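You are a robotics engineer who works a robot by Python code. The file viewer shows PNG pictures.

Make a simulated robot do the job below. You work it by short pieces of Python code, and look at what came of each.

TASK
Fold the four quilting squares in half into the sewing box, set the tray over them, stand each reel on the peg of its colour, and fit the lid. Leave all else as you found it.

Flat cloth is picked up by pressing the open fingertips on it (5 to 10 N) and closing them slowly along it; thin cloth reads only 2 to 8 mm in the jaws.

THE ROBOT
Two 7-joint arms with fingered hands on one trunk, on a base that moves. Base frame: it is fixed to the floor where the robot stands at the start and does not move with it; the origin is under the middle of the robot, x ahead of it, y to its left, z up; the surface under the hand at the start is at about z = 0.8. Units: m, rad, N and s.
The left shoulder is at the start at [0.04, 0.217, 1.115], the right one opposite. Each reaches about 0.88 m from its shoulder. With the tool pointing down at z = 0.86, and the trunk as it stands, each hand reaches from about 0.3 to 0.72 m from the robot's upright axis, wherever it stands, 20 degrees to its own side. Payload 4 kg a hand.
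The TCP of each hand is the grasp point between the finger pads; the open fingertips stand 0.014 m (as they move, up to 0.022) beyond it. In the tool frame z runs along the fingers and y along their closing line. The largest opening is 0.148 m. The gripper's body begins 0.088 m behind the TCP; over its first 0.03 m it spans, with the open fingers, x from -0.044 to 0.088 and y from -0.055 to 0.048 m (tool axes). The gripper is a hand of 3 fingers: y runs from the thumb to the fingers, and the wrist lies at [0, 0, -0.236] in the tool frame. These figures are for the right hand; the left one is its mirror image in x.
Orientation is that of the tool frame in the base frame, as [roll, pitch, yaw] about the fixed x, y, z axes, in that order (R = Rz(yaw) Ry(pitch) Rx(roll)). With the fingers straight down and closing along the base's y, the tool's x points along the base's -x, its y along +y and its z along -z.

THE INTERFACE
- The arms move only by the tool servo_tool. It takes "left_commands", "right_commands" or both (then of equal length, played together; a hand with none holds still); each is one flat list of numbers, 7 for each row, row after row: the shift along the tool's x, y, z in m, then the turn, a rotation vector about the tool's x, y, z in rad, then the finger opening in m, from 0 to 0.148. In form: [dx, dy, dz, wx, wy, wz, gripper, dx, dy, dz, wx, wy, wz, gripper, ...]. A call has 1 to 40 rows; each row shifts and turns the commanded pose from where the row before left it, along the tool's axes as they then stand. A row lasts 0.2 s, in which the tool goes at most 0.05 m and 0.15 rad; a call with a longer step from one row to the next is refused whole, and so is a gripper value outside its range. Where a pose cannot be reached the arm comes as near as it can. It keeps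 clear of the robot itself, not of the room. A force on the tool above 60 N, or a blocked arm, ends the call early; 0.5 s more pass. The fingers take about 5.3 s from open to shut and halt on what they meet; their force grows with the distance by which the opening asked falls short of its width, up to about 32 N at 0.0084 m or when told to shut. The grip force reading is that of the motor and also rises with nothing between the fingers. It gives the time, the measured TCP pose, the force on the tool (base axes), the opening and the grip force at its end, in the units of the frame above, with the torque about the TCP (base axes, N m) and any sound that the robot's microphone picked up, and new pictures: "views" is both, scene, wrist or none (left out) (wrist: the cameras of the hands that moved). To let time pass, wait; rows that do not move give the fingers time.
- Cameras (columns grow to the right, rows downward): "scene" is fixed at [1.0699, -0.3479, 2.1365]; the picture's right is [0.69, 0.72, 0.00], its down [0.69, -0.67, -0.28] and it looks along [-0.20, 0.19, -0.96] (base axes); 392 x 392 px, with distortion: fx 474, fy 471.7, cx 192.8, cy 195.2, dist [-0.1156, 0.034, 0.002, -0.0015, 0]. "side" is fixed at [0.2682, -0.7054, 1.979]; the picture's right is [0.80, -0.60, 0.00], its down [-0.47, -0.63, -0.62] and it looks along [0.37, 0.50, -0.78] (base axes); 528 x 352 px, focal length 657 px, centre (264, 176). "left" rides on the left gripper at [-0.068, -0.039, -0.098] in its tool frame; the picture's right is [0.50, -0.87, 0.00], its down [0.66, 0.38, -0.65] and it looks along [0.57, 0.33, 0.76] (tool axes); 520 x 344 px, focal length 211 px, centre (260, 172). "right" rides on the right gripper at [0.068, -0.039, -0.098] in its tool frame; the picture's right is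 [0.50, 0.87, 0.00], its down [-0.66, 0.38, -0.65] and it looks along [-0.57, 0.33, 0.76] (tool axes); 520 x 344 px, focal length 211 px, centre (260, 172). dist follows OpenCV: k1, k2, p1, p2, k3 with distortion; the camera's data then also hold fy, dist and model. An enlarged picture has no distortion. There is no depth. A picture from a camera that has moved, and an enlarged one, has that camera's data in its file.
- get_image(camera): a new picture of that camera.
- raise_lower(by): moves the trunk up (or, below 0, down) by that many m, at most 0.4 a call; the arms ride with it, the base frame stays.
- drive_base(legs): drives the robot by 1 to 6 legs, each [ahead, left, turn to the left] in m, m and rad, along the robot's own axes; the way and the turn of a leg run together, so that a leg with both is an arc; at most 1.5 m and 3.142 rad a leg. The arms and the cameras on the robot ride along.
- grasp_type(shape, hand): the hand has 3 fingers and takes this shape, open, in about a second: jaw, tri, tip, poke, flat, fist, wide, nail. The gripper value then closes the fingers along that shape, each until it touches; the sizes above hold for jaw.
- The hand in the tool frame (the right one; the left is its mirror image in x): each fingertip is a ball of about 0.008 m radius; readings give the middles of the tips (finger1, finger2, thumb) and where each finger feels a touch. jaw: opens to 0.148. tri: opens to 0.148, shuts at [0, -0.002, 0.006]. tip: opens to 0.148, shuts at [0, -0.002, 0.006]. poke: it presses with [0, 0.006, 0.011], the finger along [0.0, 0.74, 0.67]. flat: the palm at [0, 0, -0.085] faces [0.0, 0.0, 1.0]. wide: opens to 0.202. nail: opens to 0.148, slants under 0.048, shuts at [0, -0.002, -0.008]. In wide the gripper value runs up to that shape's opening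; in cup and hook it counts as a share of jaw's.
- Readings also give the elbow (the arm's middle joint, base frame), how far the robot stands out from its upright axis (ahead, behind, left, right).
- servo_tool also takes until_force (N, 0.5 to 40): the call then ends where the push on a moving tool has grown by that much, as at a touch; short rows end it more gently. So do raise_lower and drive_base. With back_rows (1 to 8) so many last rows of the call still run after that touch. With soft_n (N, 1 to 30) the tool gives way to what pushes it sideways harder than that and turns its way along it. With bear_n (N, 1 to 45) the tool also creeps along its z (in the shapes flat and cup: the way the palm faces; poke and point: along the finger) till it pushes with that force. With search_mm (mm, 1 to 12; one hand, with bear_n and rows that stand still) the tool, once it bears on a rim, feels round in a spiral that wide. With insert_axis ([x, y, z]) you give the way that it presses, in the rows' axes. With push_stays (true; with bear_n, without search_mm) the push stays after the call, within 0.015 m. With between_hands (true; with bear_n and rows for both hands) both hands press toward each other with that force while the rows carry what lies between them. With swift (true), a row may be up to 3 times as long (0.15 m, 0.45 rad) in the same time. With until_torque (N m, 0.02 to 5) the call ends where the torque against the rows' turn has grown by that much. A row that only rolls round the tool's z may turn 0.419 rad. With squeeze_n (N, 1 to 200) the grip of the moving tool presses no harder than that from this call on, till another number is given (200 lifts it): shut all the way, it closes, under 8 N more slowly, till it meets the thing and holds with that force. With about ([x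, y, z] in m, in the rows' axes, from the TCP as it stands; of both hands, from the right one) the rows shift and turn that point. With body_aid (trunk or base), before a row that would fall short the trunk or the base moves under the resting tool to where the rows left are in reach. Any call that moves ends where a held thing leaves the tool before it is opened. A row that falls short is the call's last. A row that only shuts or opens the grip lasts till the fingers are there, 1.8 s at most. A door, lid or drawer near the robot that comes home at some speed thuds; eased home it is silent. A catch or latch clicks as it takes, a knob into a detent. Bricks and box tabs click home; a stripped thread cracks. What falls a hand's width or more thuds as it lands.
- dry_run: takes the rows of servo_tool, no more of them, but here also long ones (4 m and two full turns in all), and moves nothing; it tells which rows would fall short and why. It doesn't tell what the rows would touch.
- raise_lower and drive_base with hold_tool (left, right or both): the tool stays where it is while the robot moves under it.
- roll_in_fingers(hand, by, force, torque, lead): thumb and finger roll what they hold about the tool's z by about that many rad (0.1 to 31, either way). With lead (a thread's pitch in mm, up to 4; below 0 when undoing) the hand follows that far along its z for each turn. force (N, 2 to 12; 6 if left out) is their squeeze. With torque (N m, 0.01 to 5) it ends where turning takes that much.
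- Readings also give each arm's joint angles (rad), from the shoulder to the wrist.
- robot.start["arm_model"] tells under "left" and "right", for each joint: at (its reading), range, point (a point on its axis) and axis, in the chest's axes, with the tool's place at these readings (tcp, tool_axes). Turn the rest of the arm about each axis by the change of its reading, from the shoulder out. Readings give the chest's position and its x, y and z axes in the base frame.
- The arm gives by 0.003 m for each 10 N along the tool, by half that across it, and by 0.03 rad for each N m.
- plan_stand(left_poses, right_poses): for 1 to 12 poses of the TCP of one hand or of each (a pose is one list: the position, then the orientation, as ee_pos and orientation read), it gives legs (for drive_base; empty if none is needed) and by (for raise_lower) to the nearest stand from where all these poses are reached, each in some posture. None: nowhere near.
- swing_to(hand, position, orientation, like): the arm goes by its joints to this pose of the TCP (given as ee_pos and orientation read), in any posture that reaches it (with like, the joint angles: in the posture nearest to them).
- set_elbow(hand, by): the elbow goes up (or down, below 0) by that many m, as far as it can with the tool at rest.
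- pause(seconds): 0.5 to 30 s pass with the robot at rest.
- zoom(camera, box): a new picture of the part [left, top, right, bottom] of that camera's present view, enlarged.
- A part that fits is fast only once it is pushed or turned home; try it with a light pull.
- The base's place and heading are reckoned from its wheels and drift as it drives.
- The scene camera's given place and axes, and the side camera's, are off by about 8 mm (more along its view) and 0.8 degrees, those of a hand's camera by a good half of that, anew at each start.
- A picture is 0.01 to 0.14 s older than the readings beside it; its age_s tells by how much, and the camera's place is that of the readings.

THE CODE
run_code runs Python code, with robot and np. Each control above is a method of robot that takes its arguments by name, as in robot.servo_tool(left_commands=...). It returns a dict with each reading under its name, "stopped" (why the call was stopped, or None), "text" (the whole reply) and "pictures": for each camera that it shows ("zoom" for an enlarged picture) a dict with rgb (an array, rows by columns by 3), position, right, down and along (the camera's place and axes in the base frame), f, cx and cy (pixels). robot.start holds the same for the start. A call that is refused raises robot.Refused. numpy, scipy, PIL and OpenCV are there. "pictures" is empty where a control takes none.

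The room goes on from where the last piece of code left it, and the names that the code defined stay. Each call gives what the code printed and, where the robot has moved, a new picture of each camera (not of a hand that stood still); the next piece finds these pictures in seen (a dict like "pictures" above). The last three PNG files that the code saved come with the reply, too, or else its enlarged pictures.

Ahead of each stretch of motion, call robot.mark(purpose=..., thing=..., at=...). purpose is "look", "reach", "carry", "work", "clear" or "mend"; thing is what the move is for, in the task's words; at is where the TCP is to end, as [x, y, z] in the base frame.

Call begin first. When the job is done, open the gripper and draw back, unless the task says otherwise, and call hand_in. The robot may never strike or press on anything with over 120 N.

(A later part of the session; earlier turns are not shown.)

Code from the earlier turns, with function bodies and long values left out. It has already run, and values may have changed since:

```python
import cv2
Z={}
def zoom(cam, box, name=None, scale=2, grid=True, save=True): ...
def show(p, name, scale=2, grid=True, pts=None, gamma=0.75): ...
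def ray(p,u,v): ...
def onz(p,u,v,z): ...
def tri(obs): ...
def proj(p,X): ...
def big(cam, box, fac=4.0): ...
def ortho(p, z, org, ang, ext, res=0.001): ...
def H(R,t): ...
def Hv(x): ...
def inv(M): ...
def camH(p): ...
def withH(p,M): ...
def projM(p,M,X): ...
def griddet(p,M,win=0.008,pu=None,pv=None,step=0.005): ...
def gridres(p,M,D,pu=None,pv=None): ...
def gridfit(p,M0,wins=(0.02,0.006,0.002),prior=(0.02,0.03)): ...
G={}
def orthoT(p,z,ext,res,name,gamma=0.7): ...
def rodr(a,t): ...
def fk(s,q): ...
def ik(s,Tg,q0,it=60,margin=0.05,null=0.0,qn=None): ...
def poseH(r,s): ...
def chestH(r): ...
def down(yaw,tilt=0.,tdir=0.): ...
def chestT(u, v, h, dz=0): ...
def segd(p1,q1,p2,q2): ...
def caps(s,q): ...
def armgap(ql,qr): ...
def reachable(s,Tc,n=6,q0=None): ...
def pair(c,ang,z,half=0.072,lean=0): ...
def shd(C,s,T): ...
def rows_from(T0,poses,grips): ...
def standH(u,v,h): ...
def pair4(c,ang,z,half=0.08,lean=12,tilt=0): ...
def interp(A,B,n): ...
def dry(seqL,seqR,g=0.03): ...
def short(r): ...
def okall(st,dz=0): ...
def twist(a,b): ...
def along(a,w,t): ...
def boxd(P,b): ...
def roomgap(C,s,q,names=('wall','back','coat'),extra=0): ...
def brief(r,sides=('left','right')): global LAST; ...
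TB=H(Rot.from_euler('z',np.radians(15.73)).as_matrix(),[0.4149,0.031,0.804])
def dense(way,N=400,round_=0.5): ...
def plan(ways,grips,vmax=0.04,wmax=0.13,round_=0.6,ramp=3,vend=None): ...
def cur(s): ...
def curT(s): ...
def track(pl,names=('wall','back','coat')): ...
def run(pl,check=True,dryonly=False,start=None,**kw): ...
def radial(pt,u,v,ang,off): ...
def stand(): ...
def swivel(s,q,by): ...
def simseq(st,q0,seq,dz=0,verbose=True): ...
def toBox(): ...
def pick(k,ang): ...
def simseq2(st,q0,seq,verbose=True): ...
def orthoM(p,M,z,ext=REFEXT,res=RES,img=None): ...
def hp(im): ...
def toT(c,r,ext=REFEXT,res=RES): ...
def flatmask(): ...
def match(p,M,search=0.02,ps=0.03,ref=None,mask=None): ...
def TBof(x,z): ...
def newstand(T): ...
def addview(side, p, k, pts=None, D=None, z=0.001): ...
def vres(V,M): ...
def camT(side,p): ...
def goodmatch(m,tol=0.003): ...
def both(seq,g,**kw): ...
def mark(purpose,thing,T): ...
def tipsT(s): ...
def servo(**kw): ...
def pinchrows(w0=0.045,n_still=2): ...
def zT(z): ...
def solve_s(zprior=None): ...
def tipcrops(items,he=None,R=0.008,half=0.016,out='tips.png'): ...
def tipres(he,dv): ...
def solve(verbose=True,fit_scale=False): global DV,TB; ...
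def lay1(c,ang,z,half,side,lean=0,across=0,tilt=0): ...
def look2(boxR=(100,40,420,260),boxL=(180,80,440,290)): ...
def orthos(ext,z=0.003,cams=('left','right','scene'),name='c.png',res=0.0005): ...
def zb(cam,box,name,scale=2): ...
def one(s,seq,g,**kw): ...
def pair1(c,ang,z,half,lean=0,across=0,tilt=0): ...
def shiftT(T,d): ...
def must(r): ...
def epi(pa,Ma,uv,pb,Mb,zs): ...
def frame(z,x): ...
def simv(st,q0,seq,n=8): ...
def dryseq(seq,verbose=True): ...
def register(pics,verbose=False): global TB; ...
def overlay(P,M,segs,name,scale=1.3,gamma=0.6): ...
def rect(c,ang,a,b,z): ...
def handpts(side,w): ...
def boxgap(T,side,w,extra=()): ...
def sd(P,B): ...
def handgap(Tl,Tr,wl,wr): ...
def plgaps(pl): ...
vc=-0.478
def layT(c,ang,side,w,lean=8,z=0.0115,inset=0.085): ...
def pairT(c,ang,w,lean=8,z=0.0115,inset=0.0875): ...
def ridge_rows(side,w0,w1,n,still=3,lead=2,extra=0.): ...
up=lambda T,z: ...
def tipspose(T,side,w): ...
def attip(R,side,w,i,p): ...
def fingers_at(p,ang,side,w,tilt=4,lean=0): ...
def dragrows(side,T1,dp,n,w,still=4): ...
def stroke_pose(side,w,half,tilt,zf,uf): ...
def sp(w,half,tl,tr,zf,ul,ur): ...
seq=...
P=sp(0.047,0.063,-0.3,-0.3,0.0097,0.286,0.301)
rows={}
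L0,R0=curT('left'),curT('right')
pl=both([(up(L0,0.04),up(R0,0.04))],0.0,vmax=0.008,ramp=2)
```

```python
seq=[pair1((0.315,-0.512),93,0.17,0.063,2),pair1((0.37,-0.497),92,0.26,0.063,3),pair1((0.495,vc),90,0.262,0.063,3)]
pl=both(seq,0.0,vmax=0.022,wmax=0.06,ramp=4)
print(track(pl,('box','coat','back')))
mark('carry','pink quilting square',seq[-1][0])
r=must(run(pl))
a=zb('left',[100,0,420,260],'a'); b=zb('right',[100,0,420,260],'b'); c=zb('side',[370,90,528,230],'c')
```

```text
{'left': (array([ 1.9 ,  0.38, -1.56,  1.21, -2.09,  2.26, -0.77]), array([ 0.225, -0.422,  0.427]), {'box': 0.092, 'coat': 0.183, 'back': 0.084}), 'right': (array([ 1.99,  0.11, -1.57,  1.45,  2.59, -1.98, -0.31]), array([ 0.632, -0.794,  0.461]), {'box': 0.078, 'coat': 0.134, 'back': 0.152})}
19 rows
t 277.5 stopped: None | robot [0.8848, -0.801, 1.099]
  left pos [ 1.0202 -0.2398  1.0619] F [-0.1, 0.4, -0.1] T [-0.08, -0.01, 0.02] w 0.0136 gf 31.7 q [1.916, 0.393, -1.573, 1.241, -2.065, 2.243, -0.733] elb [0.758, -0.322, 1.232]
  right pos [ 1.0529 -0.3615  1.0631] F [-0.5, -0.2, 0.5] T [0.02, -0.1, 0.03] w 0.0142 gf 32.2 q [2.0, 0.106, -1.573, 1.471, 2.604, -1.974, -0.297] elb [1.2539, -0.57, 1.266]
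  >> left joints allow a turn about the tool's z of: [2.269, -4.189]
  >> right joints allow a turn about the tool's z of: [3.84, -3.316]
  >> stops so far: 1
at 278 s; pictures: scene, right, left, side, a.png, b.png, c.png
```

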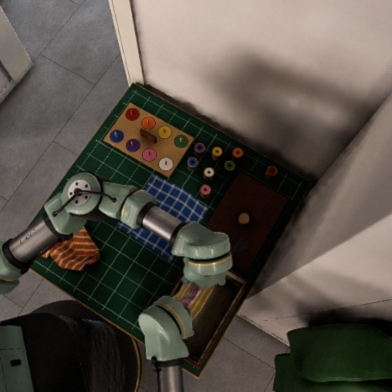

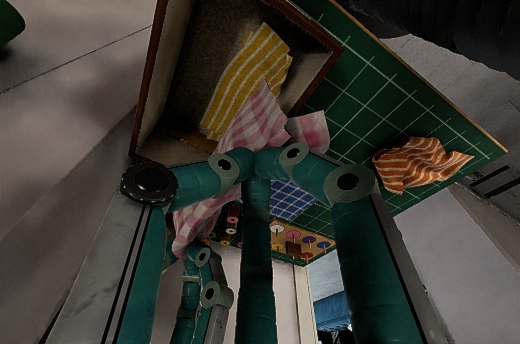

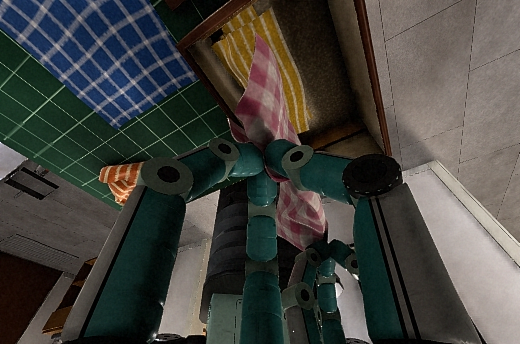

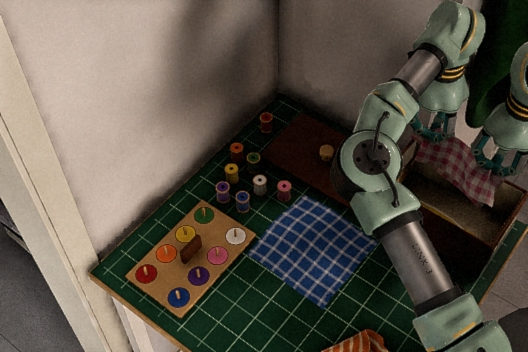

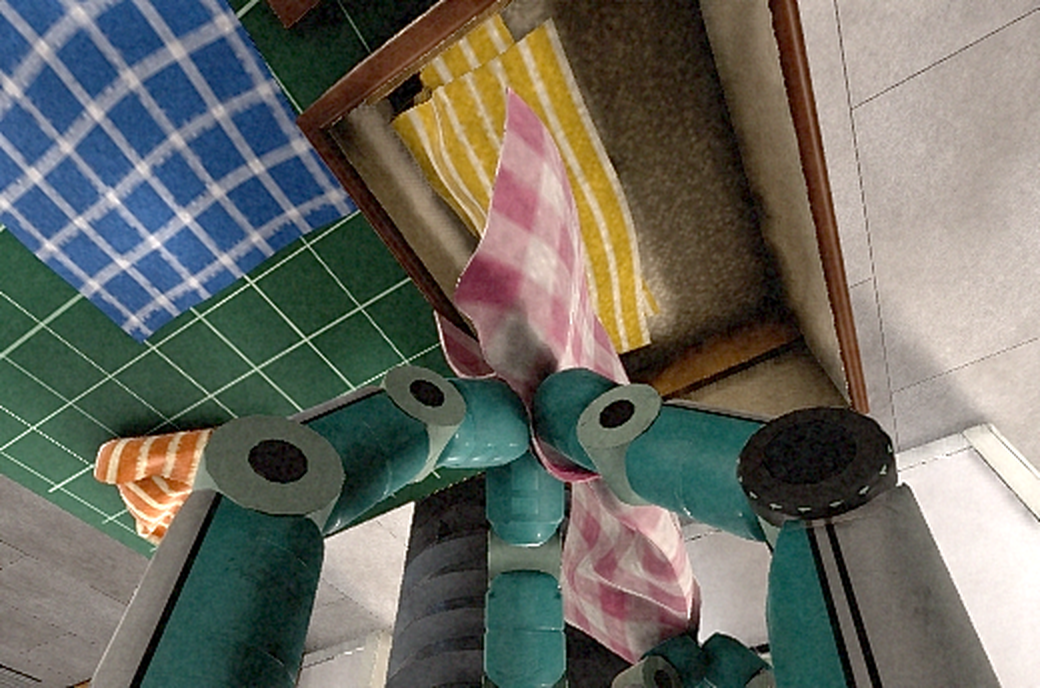

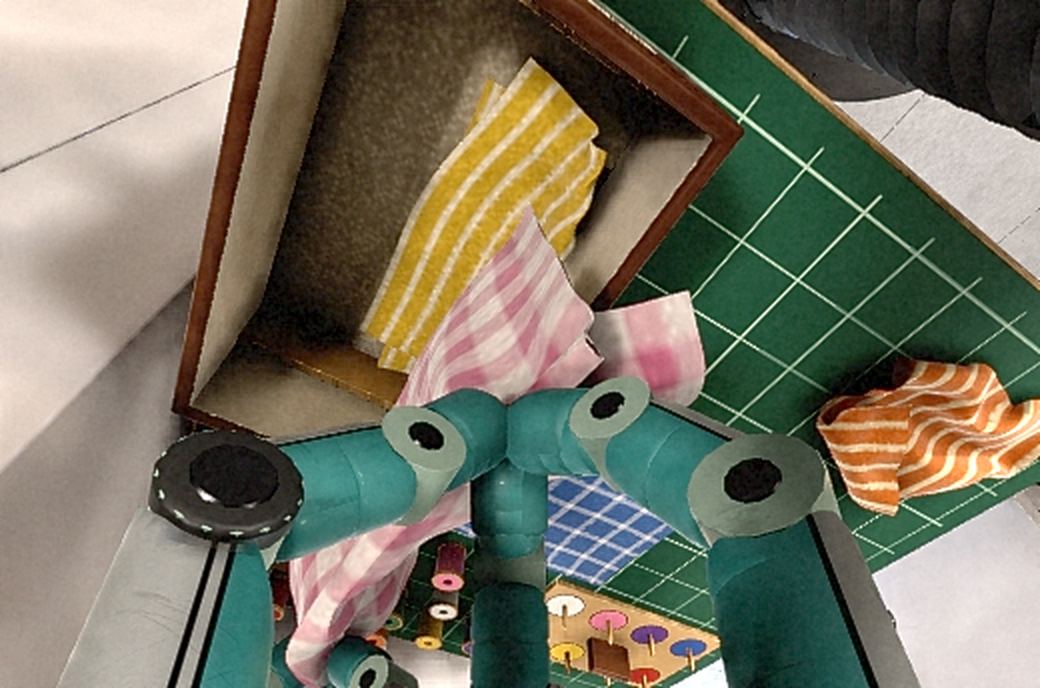

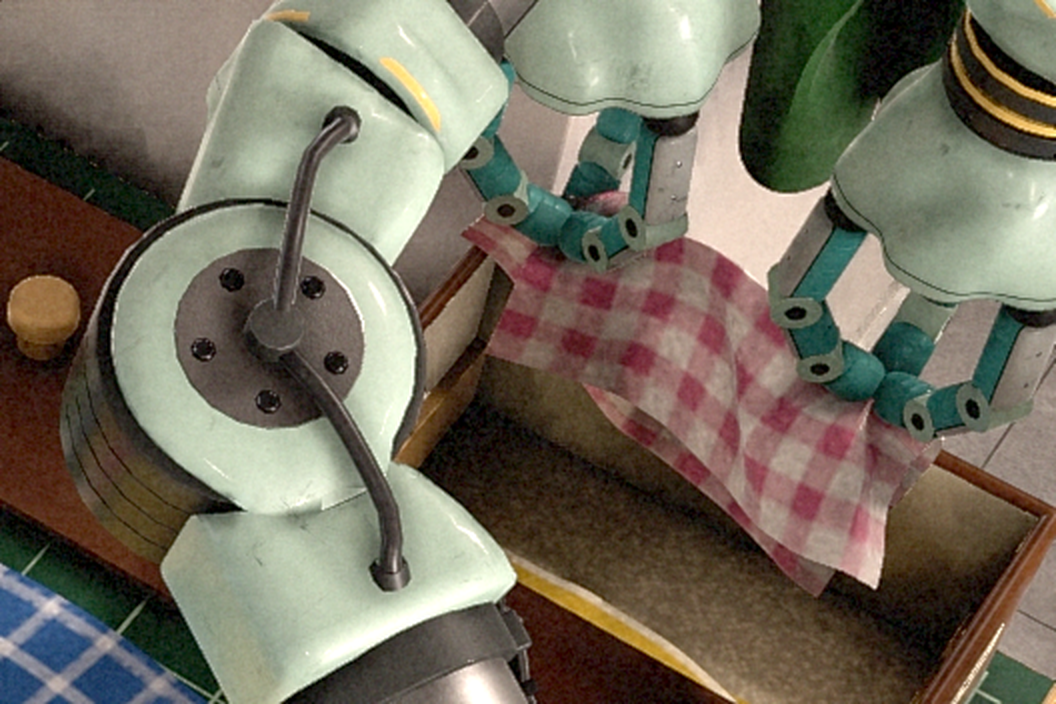

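```python
za=withH(Z['a'],camT('left',Z['a'])); zb_=withH(Z['b'],camT('right',Z['b'])); cs=withH(Z['c'],G['side'][0])
print('short R',tri([(zb_,691/2,293/2),(cs,877/2,588/2)]),'long R',tri([(zb_,528/2,207/2),(cs,818/2,596/2)]))
print('short L',tri([(za,435/2,310/2),(cs,487/2,352/2)]))
print('long L',[np.round(onz(za,510/2,87/2,z),3) for z in (0.17,0.155,0.14)])
print(curT('left')[:3,3],curT('right')[:3,3])
```

```text
short R (array([ 0.4582, -0.573 ,  0.2032]), [0.0003, 0.0003]) long R (array([ 0.4985, -0.5489,  0.1329]), [0.001, 0.001])
short L (array([ 0.4733, -0.4053,  0.1979]), [0.0006, 0.0006])
long L [array([ 0.519, -0.371,  0.17 ]), array([ 0.518, -0.373,  0.155]), array([ 0.517, -0.375,  0.14 ])]
[ 0.4969 -0.4156  0.2614] [ 0.4951 -0.5416  0.2627]
at 278 s; pictures: none, as the robot has not moved
```

```python
WP=[(0.494,-0.490,0.172,95,0),(0.477,-0.492,0.143,95,0),(0.512,-0.490,0.108,93,0),(0.543,-0.482,0.083,91,2),(0.507,-0.4755,0.081,89,0)]
seq=[pair1((u,v),a_,z,0.063,3,tilt=t) for u,v,z,a_,t in WP]
pl=both(seq,0.0,vmax=[0.02,0.012,0.009,0.009,0.008,0.008],wmax=0.06,ramp=2,round_=0.4); plgaps(pl); print(track(pl,('coat','back')))
gm=min(boxgap(inv(TB)@P,s,0)[0] for s in pl for P in pl[s][0]); assert gm>0.003,gm
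mark('work','pink quilting square',seq[-1][0])
r=must(run(pl))
a=zb('left',[60,0,460,300],'a'); b=zb('right',[60,0,460,300],'b'); c=zb('scene',[150,250,265,370],'c')
```

```text
left [(0.0895, 'back'), (0.092, 'back'), (0.0927, '-u'), (0.0786, '-u'), (0.0659, '-u'), (0.0543, '-u'), (0.0434, '-u'), (0.0328, '-u'), (0.0231, '-u'), (0.0176, '-u'), (0.0176, '-u'), (0.0188, '-u'), (0.022, '-u'), (0.0269, '-u'), (0.0318, '-u'), (0.0293, '+v'), (0.0252, '+v'), (0.0217, '+v'), (0.018, '+v'), (0.0134, '+v'), (0.0111, '+v'), (0.0097, '+v'), (0.0082, '+v'), (0.0068, '+v'), (0.006, '+v')]
right [(0.1265, '-u'), (0.11, '-u'), (0.0953, '-u'), (0.0814, '-v'), (0.0686, '-v'), (0.0573, '-v'), (0.0475, '-v'), (0.0396, '-v'), (0.0316, '-u'), (0.0251, '-v'), (0.0204, '-v'), (0.0166, '-v'), (0.0139, '-v'), (0.012, '-v'), (0.0096, '-v'), (0.0085, '-v'), (0.0075, '-v'), (0.007, '-v'), (0.0062, '-v'), (0.0059, '-v'), (0.0069, '-v'), (0.0082, '-v'), (0.0095, '-v'), (0.0108, '-v'), (0.0114, '-v')]
hands [0.0342, 0.0341, 0.0341, 0.0342, 0.0343, 0.0344, 0.0344, 0.0344, 0.0344, 0.0344, 0.0344, 0.0344, 0.0344, 0.0344, 0.0344, 0.0344, 0.0344, 0.0344, 0.0344, 0.0344, 0.0344, 0.0344, 0.0344, 0.0344, 0.0344]
{'left': (array([ 1.56,  0.42, -1.53,  1.33, -2.17,  1.94, -0.55]), array([ 0.229, -0.404,  0.309]), {'coat': 0.154, 'back': 0.045}), 'right': (array([ 1.62,  0.14, -1.63,  1.6 ,  2.14, -1.78, -0.29]), array([ 0.663, -0.781,  0.33 ]), {'coat': 0.099, 'back': 0.131})}
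25 rows
t 284.0 stopped: None | robot [0.8848, -0.801, 1.099]
  left pos [ 1.0294 -0.2342  0.881 ] F [0.6, 0.3, 0.0] T [-0.05, 0.11, 0.02] w 0.0136 gf 31.3 q [1.562, 0.424, -1.529, 1.361, -2.182, 1.96, -0.541] elb [0.757, -0.302, 1.111]
  right pos [ 1.0619 -0.3541  0.8814] F [0.0, 0.0, 0.0] T [-0.01, 0.0, 0.03] w 0.0142 gf 32.0 q [1.627, 0.145, -1.625, 1.625, 2.129, -1.782, -0.269] elb [1.281, -0.548, 1.132]
  >> left joints allow a turn about the tool's z of: [2.443, -3.84]
  >> right joints allow a turn about the tool's z of: [4.014, -3.316]
  >> stops so far: 1
at 284 s; pictures: scene, right, left, side, a.png, b.png, c.png
```

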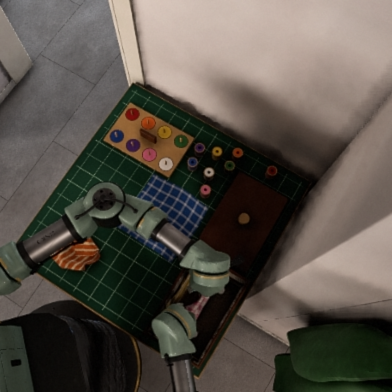

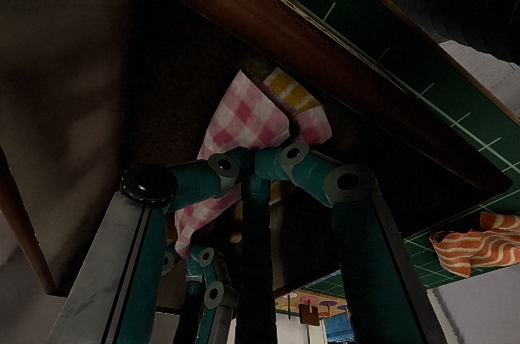

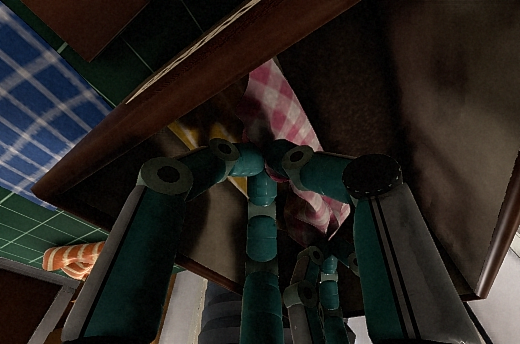

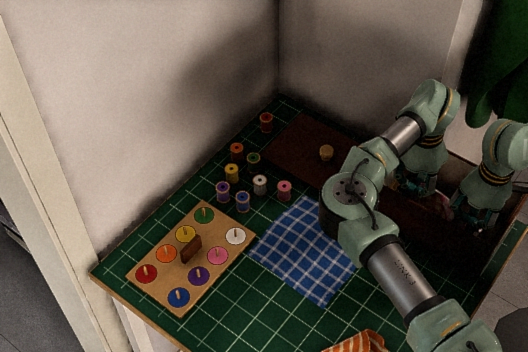

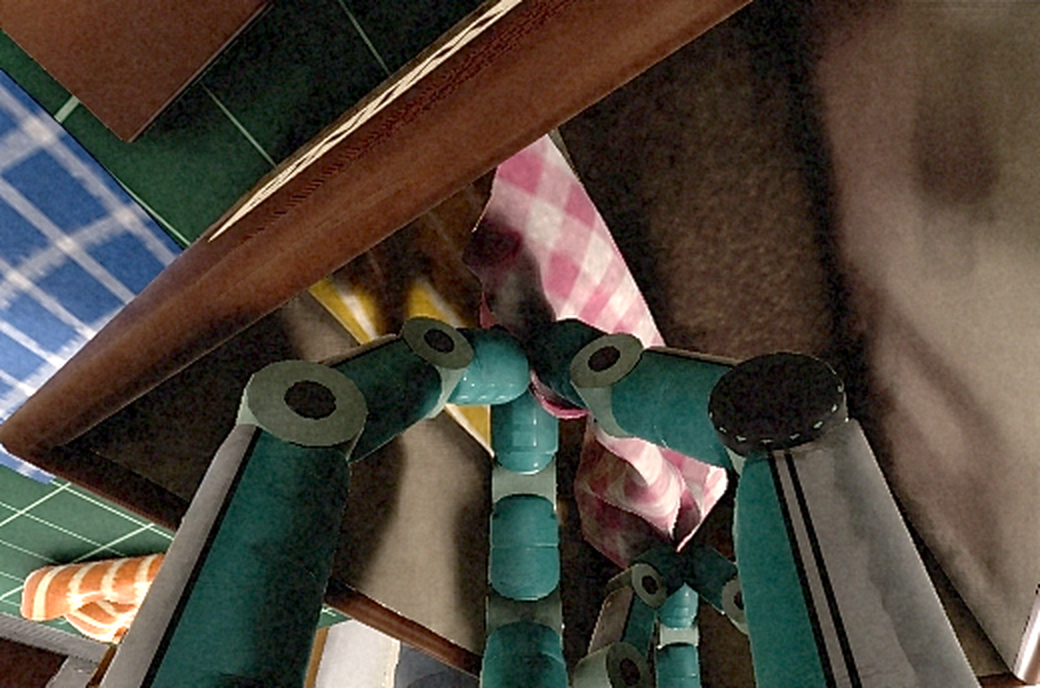

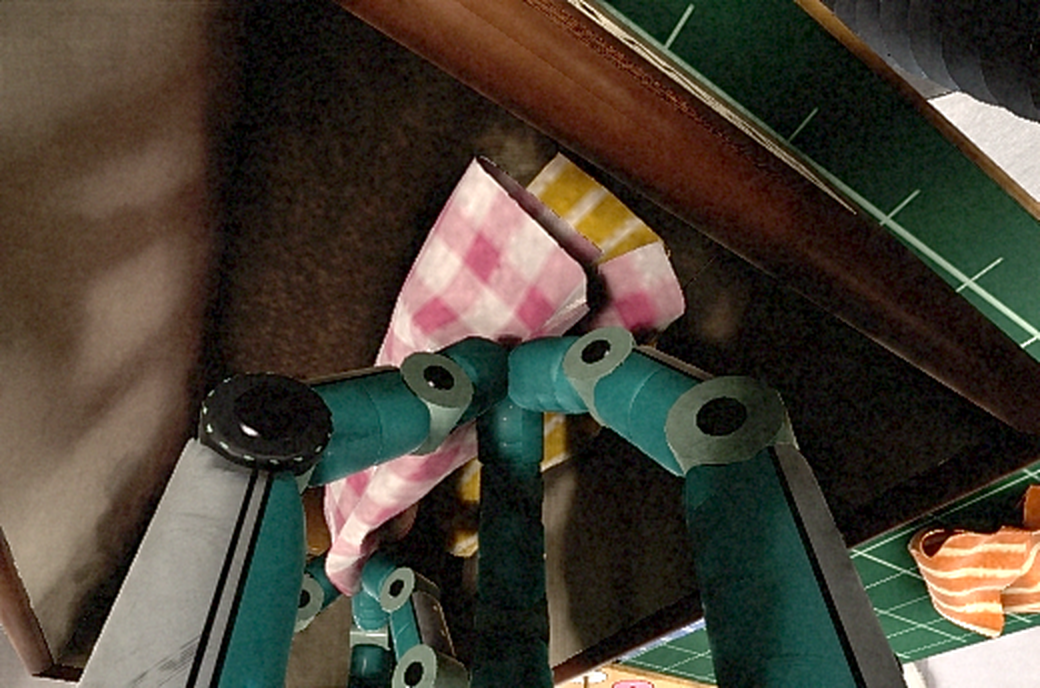

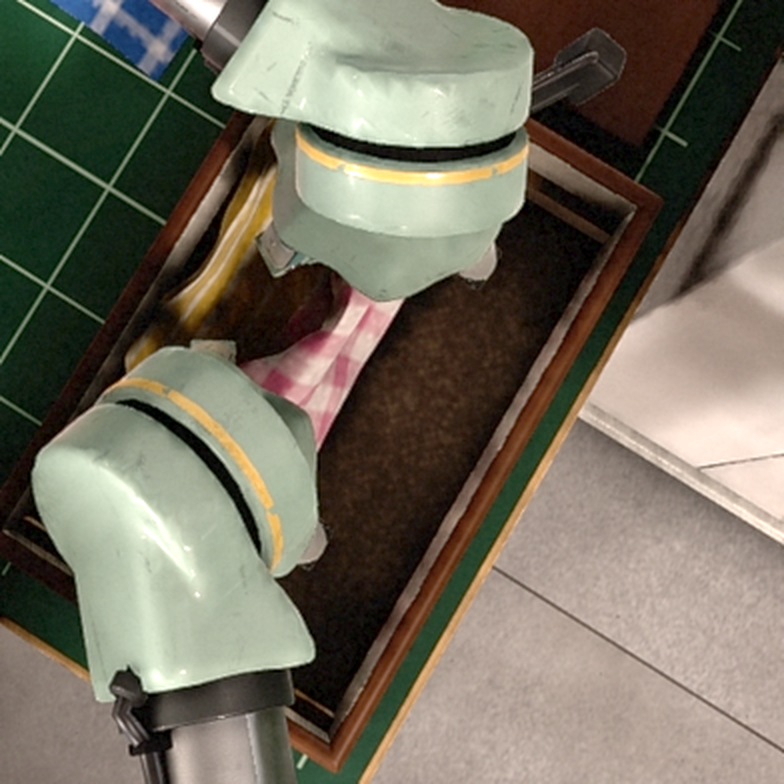

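```python
zb_=withH(Z['b'],camT('right',Z['b'])); za=withH(Z['a'],camT('left',Z['a']))
print(onz(zb_,477/2,157/2,0.014),onz(zb_,603/2,255/2,0.013),onz(zb_,661/2,241/2,0.022),onz(za,550/2,133/2,0.014))
seq=[pair1((u,v),a_,z,0.0625,3,tilt=t) for u,v,z,a_,t in [(0.512,-0.4755,0.068,89,0),(0.535,-0.476,0.043,90,0)]]
pl=both(seq,0.0,vmax=0.006,wmax=0.06,ramp=2); plgaps(pl)
gm=min(boxgap(inv(TB)@P,s,0)[0] for s in pl for P in pl[s][0]); assert gm>0.003,gm
mark('work','pink quilting square',seq[-1][0])
r=must(run(pl,until_force=6))
a=zb('left',[60,0,460,300],'a'); b=zb('right',[60,0,460,300],'b'); c=zb('scene',[150,250,265,370],'c')
```

```text
[ 0.5354 -0.5606  0.014 ] [ 0.4831 -0.5529  0.013 ] [ 0.4735 -0.5695  0.022 ] [ 0.5344 -0.3831  0.014 ]
left [(0.0055, '+v'), (0.005, '+v'), (0.0051, '+v'), (0.0052, '+v'), (0.0053, '+v'), (0.0054, '+v'), (0.0056, '+v'), (0.0057, '+v'), (0.0058, '+v'), (0.0059, '+v')]
right [(0.0117, '-v'), (0.011, '-v'), (0.0108, '-v'), (0.0107, '-v'), (0.0105, '-v'), (0.0104, '-v'), (0.0102, '-v'), (0.0101, '-v'), (0.01, '-v'), (0.0096, '-v')]
hands [0.0331, 0.0333, 0.0334, 0.0334, 0.0334, 0.0334, 0.0334, 0.0334, 0.0334, 0.0334]
10 rows
t 286.7 stopped: None | robot [0.8848, -0.801, 1.099]
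  left pos [ 1.056  -0.2275  0.8439] F [-0.1, 0.0, 0.1] T [-0.02, -0.01, 0.03] w 0.0136 gf 32.0 q [1.496, 0.346, -1.531, 1.234, -2.194, 1.885, -0.539] elb [0.784, -0.308, 1.088]
  right pos [ 1.0911 -0.3479  0.8442] F [-0.6, -0.5, 0.8] T [0.07, -0.1, 0.03] w 0.0142 gf 32.2 q [1.546, 0.187, -1.632, 1.583, 2.053, -1.766, -0.363] elb [1.294, -0.556, 1.102]
  >> left joints allow a turn about the tool's z of: [2.443, -3.84]
  >> right joints allow a turn about the tool's z of: [4.014, -3.142]
  >> stops so far: 1
at 288 s; pictures: scene, right, left, side, a.png, b.png, c.png
```

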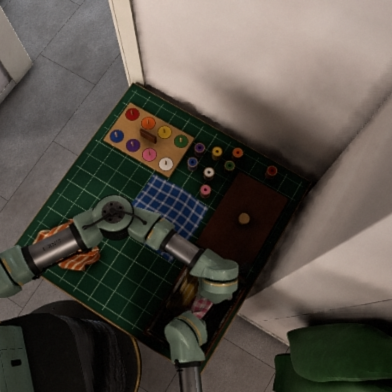

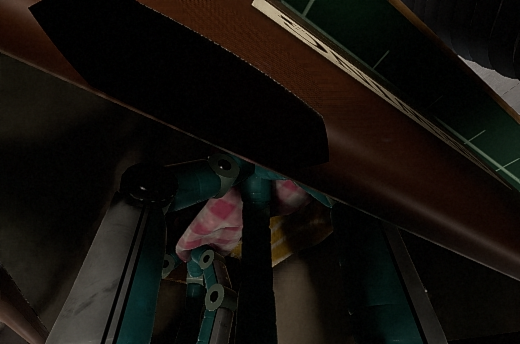

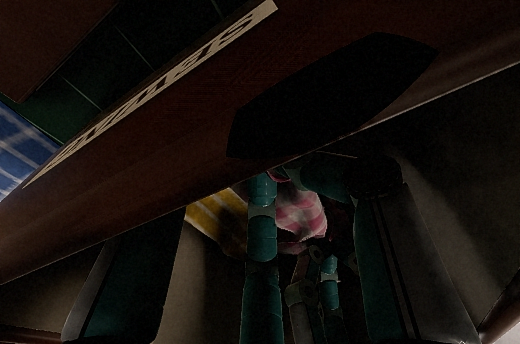

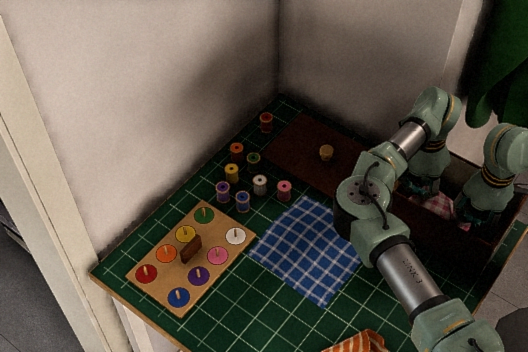

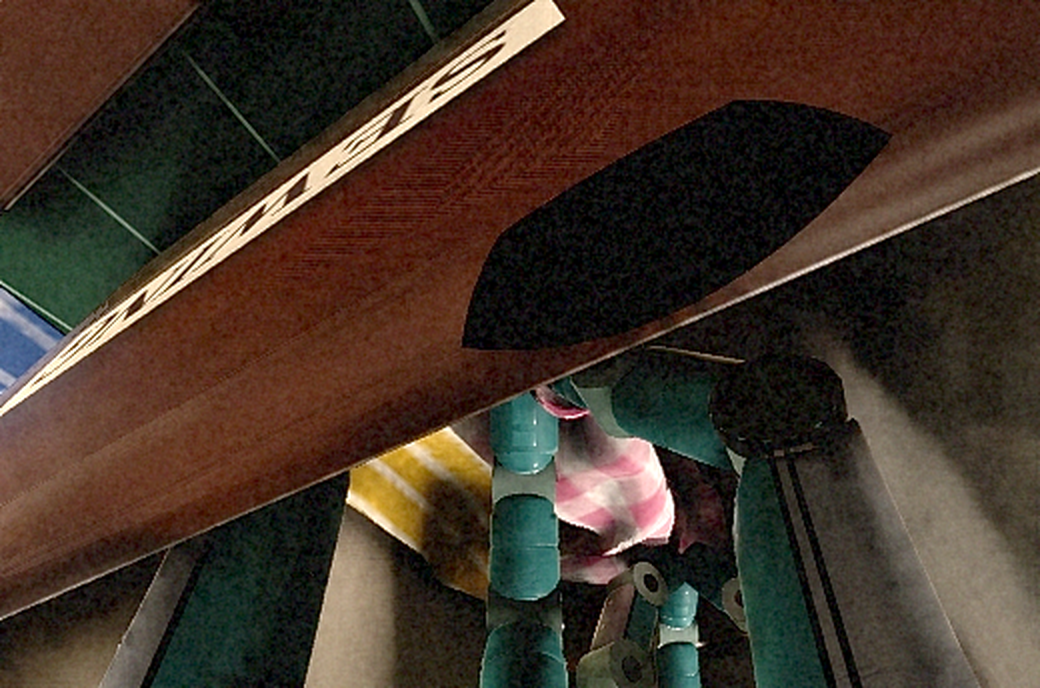

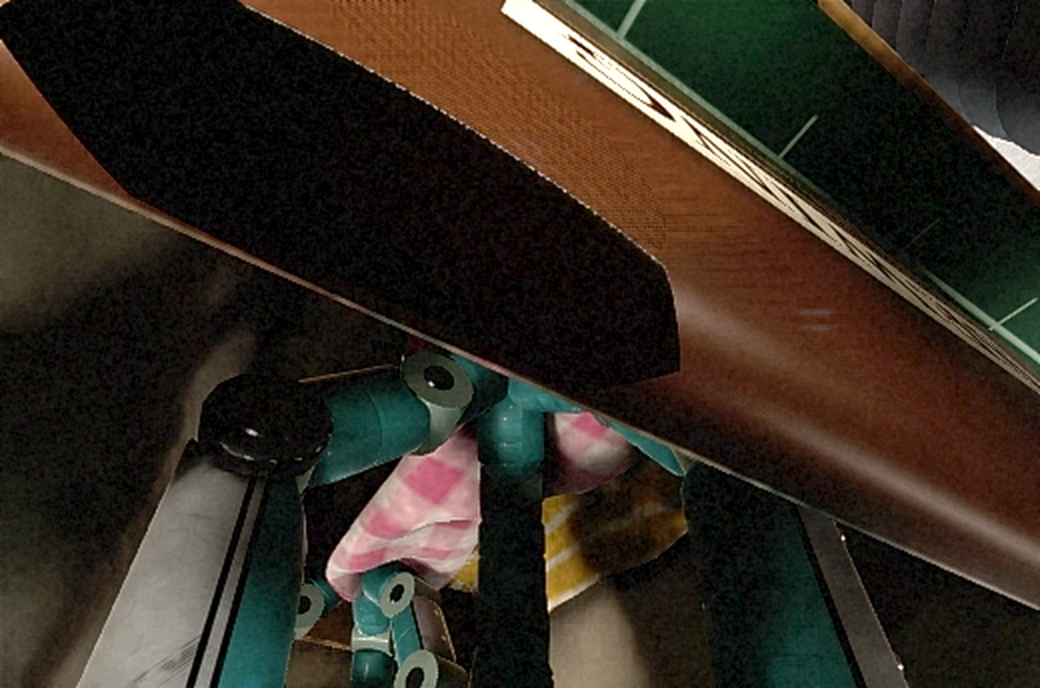

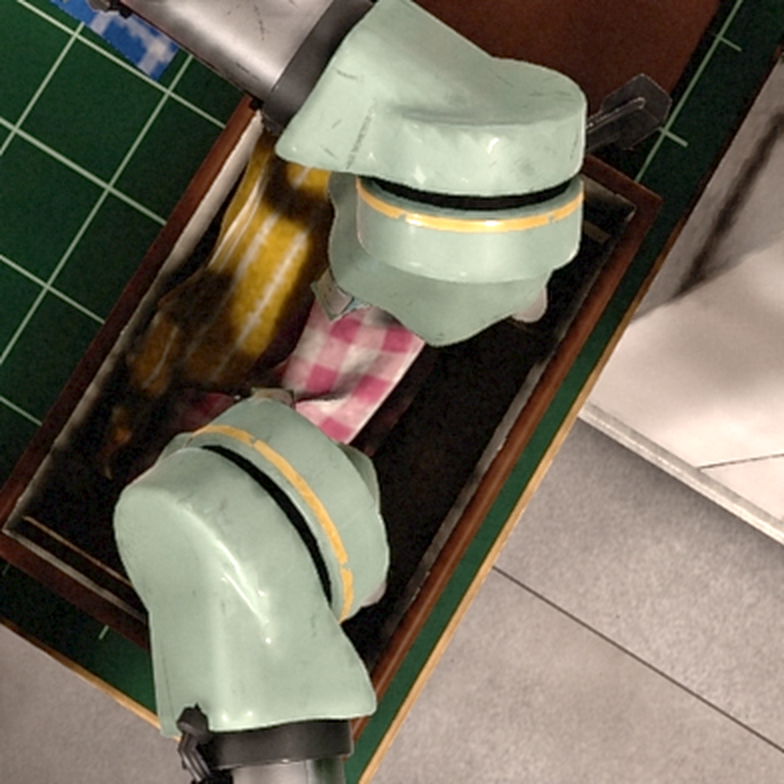

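```python
def release_up(u,z,w=0.036,tilt=0,ztop=0.165):
    P=pair1((u,vc),90,z,0.0602,3,tilt=tilt)
    print(boxgap(P[0],'left',w),boxgap(P[1],'right',w),handgap(*P,w,w)); assert boxgap(P[0],'left',w)[0]>0.002
    pl={s:(list(interp(cur(s),TB@T,3))+[TB@T]*5,[0.016,0.022,0.028,0.034]+[w]*4) for s,T in zip(('left','right'),P)}
    seq=[pair1((u,vc),90,0.11,0.0602,3,tilt=tilt),pair1((u-0.005,vc),90,ztop,0.068,3)]
    p2=plan({s:[TB@P[i]]+[TB@x[i] for x in seq] for i,s in enumerate(('left','right'))},{'left':w,'right':w},vmax=[0.012,0.02,0.025],ramp=2)
    pl={s:(pl[s][0]+p2[s][0],pl[s][1]+p2[s][1]) for s in pl}
    gm=min(boxgap(inv(TB)@T,s,g)[0] for s in pl for T,g in zip(*pl[s])); assert gm>0.002,gm
    return pl,seq[-1]
pl,E=release_up(0.533,0.045)
mark('clear','pink quilting square',E[0])
r=must(run(pl))
a=zb('left',[100,0,460,240],'a'); b=zb('right',[60,0,420,240],'b'); orthos((0.42,0.63,-0.62,-0.33),z=0.016,res=0.0006)
```

```text
(0.0034, '+v') (0.0034, '-v') 0.0153
16 rows
t 291.5 stopped: None | robot [0.8848, -0.801, 1.099]
  left pos [ 1.0492 -0.2268  0.9652] F [0.3, 0.4, -0.5] T [-0.07, 0.07, -0.01] w 0.0353 gf 0.2 q [1.714, 0.354, -1.524, 1.229, -2.147, 2.093, -0.644] elb [0.78, -0.31, 1.164]
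  right pos [ 1.0863 -0.3565  0.9647] F [-0.1, 0.0, -0.1] T [-0.01, -0.02, 0.01] w 0.035 gf 0.1 q [1.782, 0.194, -1.578, 1.59, 2.351, -1.887, -0.325] elb [1.293, -0.564, 1.189]
  >> left joints allow a turn about the tool's z of: [2.443, -4.014]
  >> right joints allow a turn about the tool's z of: [4.014, -3.316]
  >> stops so far: 1
at 292 s; pictures: scene, right, left, side, a.png, b.png, c.png
```

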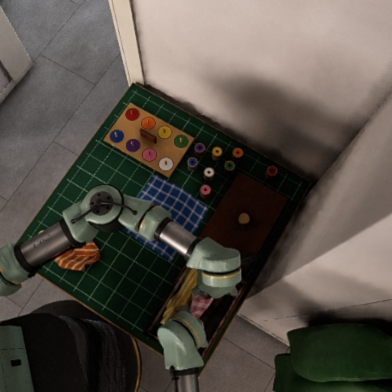

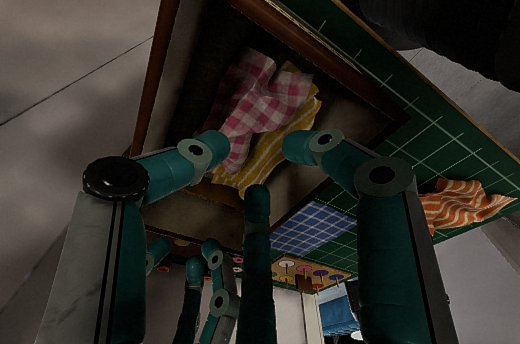

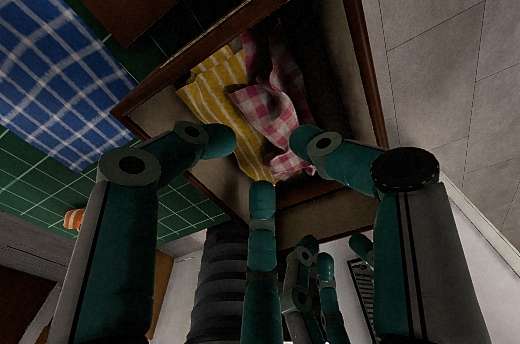

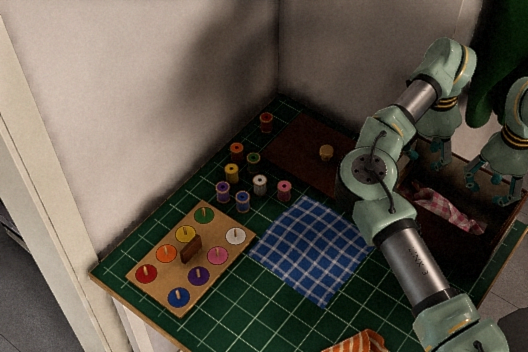

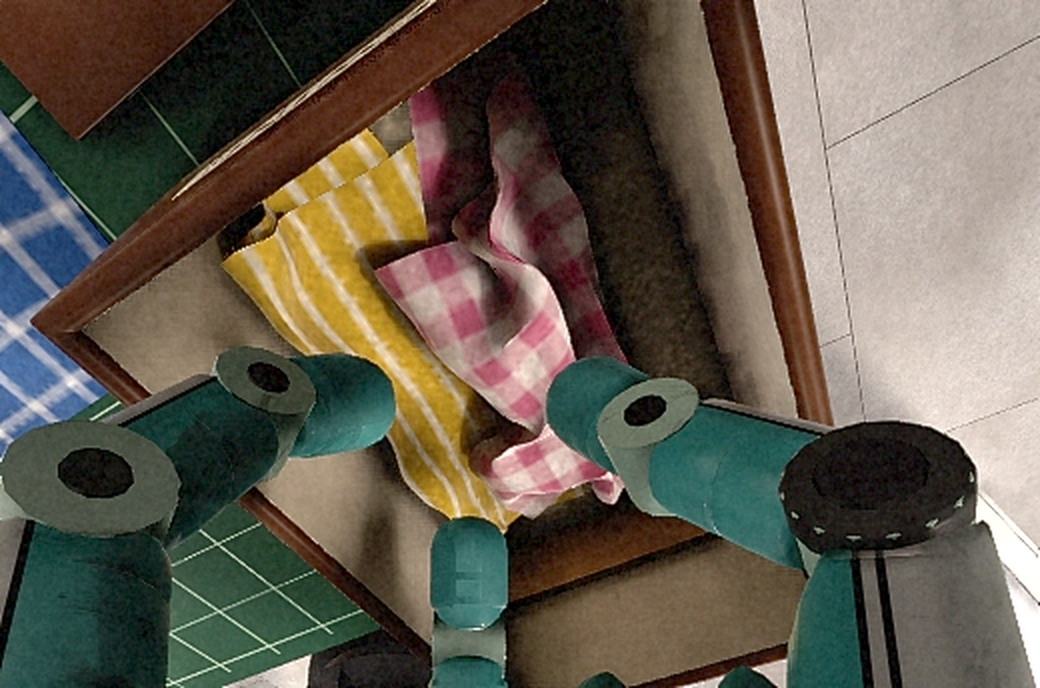

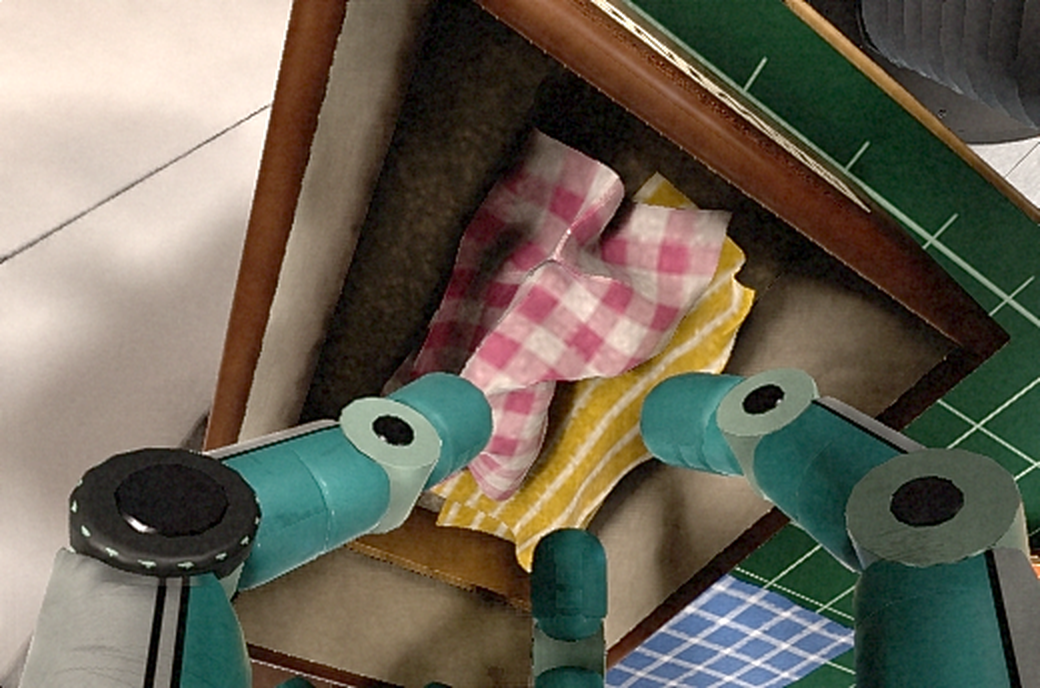

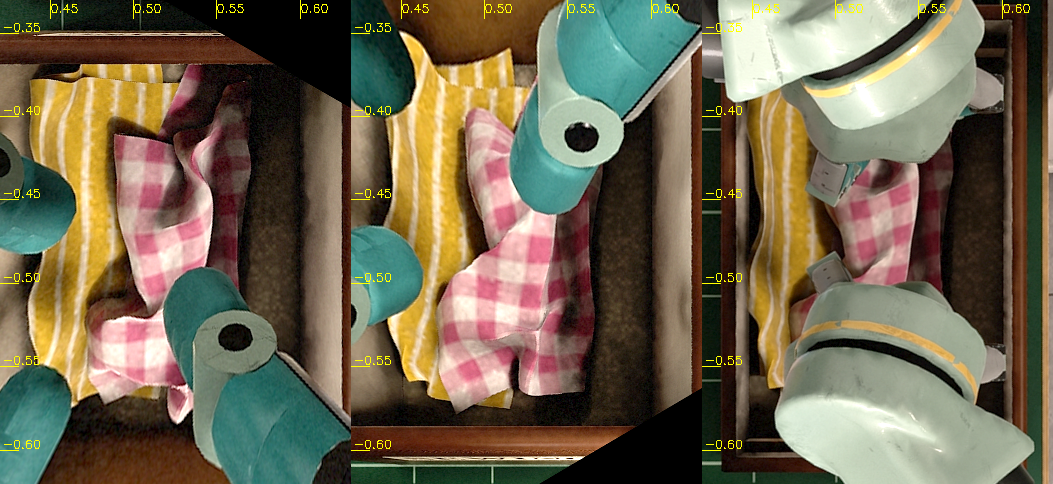

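```python
def zb2(cam,box,name,g=0.5,scale=2):
    p=robot.zoom(camera=cam,box=[float(b) for b in box])['pictures']['zoom']; Z[name]=p
    im=cv2.GaussianBlur(p['rgb'],(0,0),0.8).astype(float); im=255*np.clip(im/max(np.percentile(im,99),40),0,1)**g
    q=dict(p); q['rgb']=im.astype(np.uint8); show(q,name,scale,grid=False,gamma=1); return p
a=zb2('left',[190,10,350,190],'a'); b=zb2('right',[180,35,340,200],'b'); c=zb2('side',[400,170,500,240],'c')
```

```text
at 292 s; pictures: a.png, b.png, c.png
```

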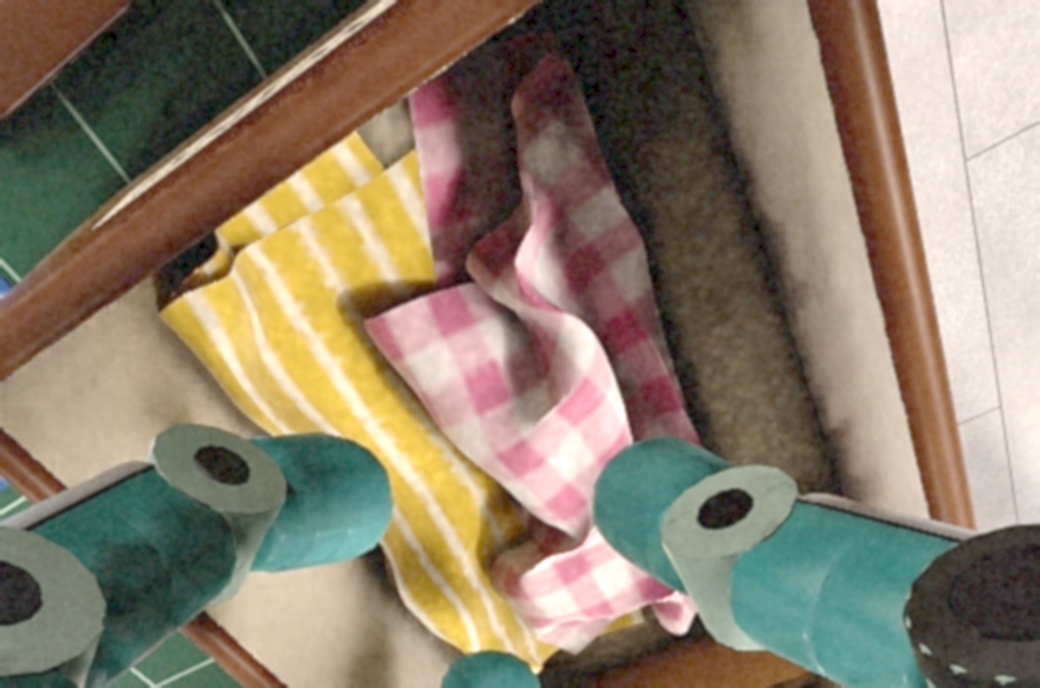

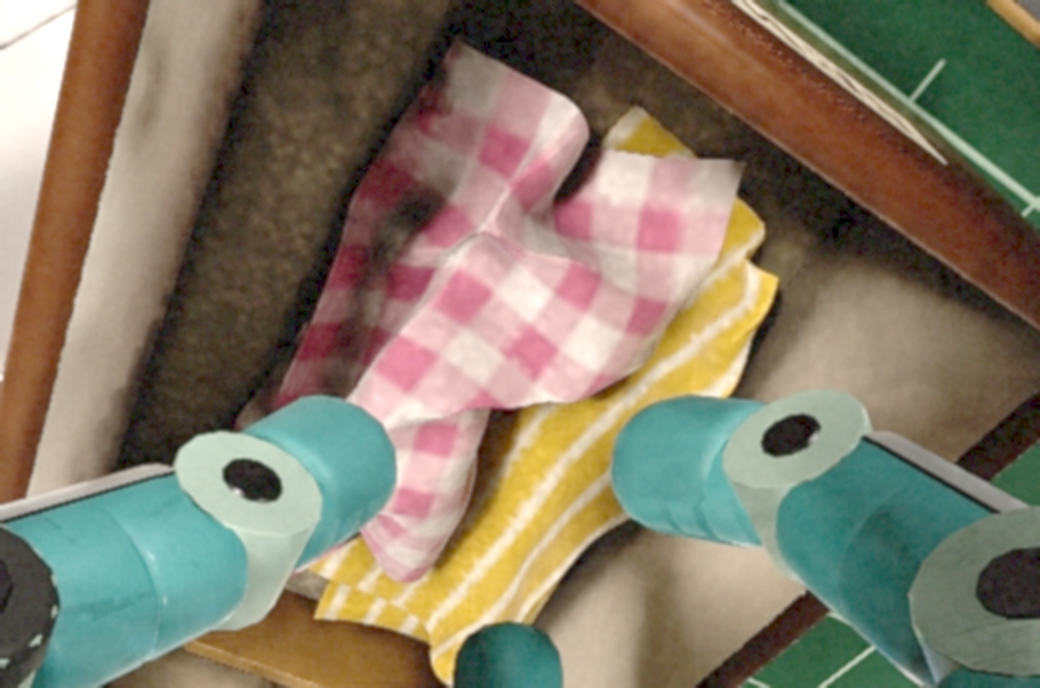

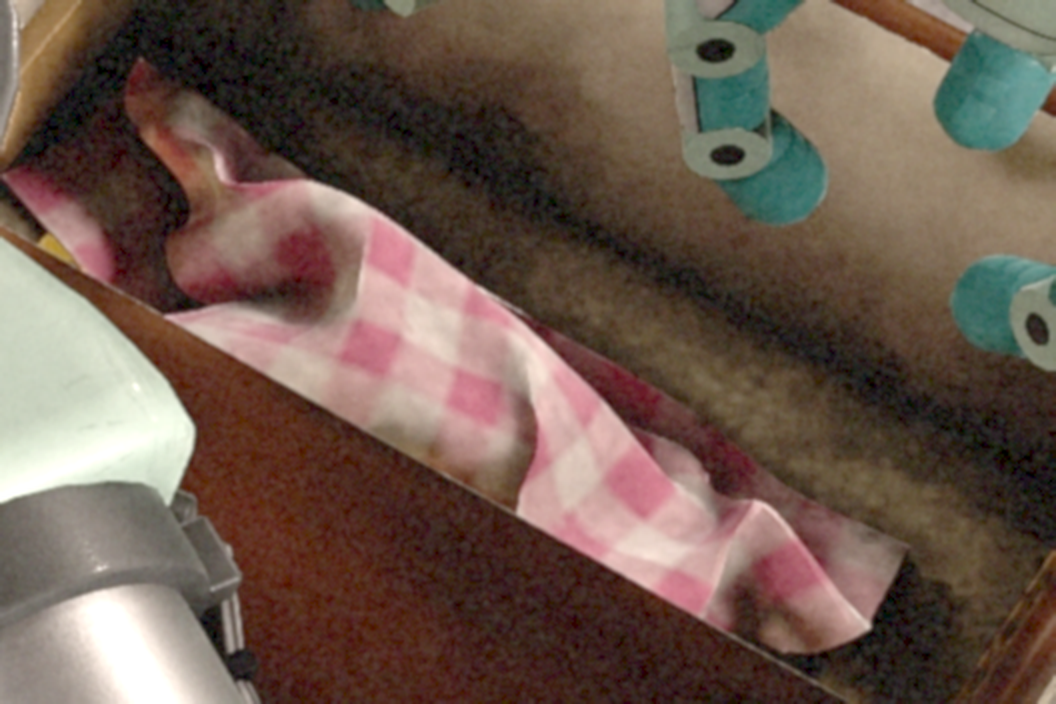

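```python
za=withH(Z['a'],camT('left',Z['a'])); zb_=withH(Z['b'],camT('right',Z['b'])); cs=withH(Z['c'],G['side'][0])
print('A',tri([(za,366/2,320/2),(cs,165/2,313/2)]))
print('BL',tri([(za,409/2,97/2),(cs,3/2,176/2)]))
print('fold L',tri([(za,553/2,56/2),(cs,142/2,60/2)]))
print('S1',tri([(za,468/2,268/2),(cs,168/2,255/2)]))
print('ridge L',tri([(za,580/2,322/2),(cs,300/2,182/2)]))
print('ridge R end',tri([(za,683/2,632/2),(zb_,585/2,135/2),(cs,868/2,625/2)]))
print('pucker',tri([(zb_,485/2,233/2),(cs,757/2,503/2)]))
print('B',tri([(za,545/2,640/2),(zb_,744/2,162/2)]))
for u,v in ((410,580),(385,570),(430,570)): print(tri([(za,366/2,320/2),(zb_,u/2,v/2)]))
print('yellow TL',tri([(za,357/2,131/2),(zb_,315/2,617/2)]))
```

```text
A (array([ 0.5005, -0.4108,  0.0389]), [0.0078, 0.0078])
BL (array([ 0.5322, -0.3675,  0.0171]), [0.0017, 0.0017])
fold L (array([ 0.5679, -0.3773,  0.0302]), [0.0, 0.0])
S1 (array([ 0.5263, -0.4084,  0.0287]), [0.0005, 0.0005])
ridge L (array([ 0.5469, -0.427 ,  0.0487]), [0.0025, 0.0025])
ridge R end (array([ 0.5275, -0.5681,  0.0322]), [0.002, 0.0026, 0.0019])
pucker (array([ 0.5355, -0.5384,  0.0408]), [0.0009, 0.0009])
B (array([ 0.4724, -0.5745, -0.0033]), [0.0039, 0.0039])
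(array([ 0.4945, -0.4072,  0.0264]), [0.001, 0.001])
(array([ 0.4998, -0.4066,  0.0275]), [0.0057, 0.0057])
(array([ 0.4902, -0.4095,  0.0193]), [0.0009, 0.0009])
yellow TL (array([ 0.5178, -0.3678,  0.0232]), [0.0007, 0.0007])
at 292 s; pictures: none, as the robot has not moved
```

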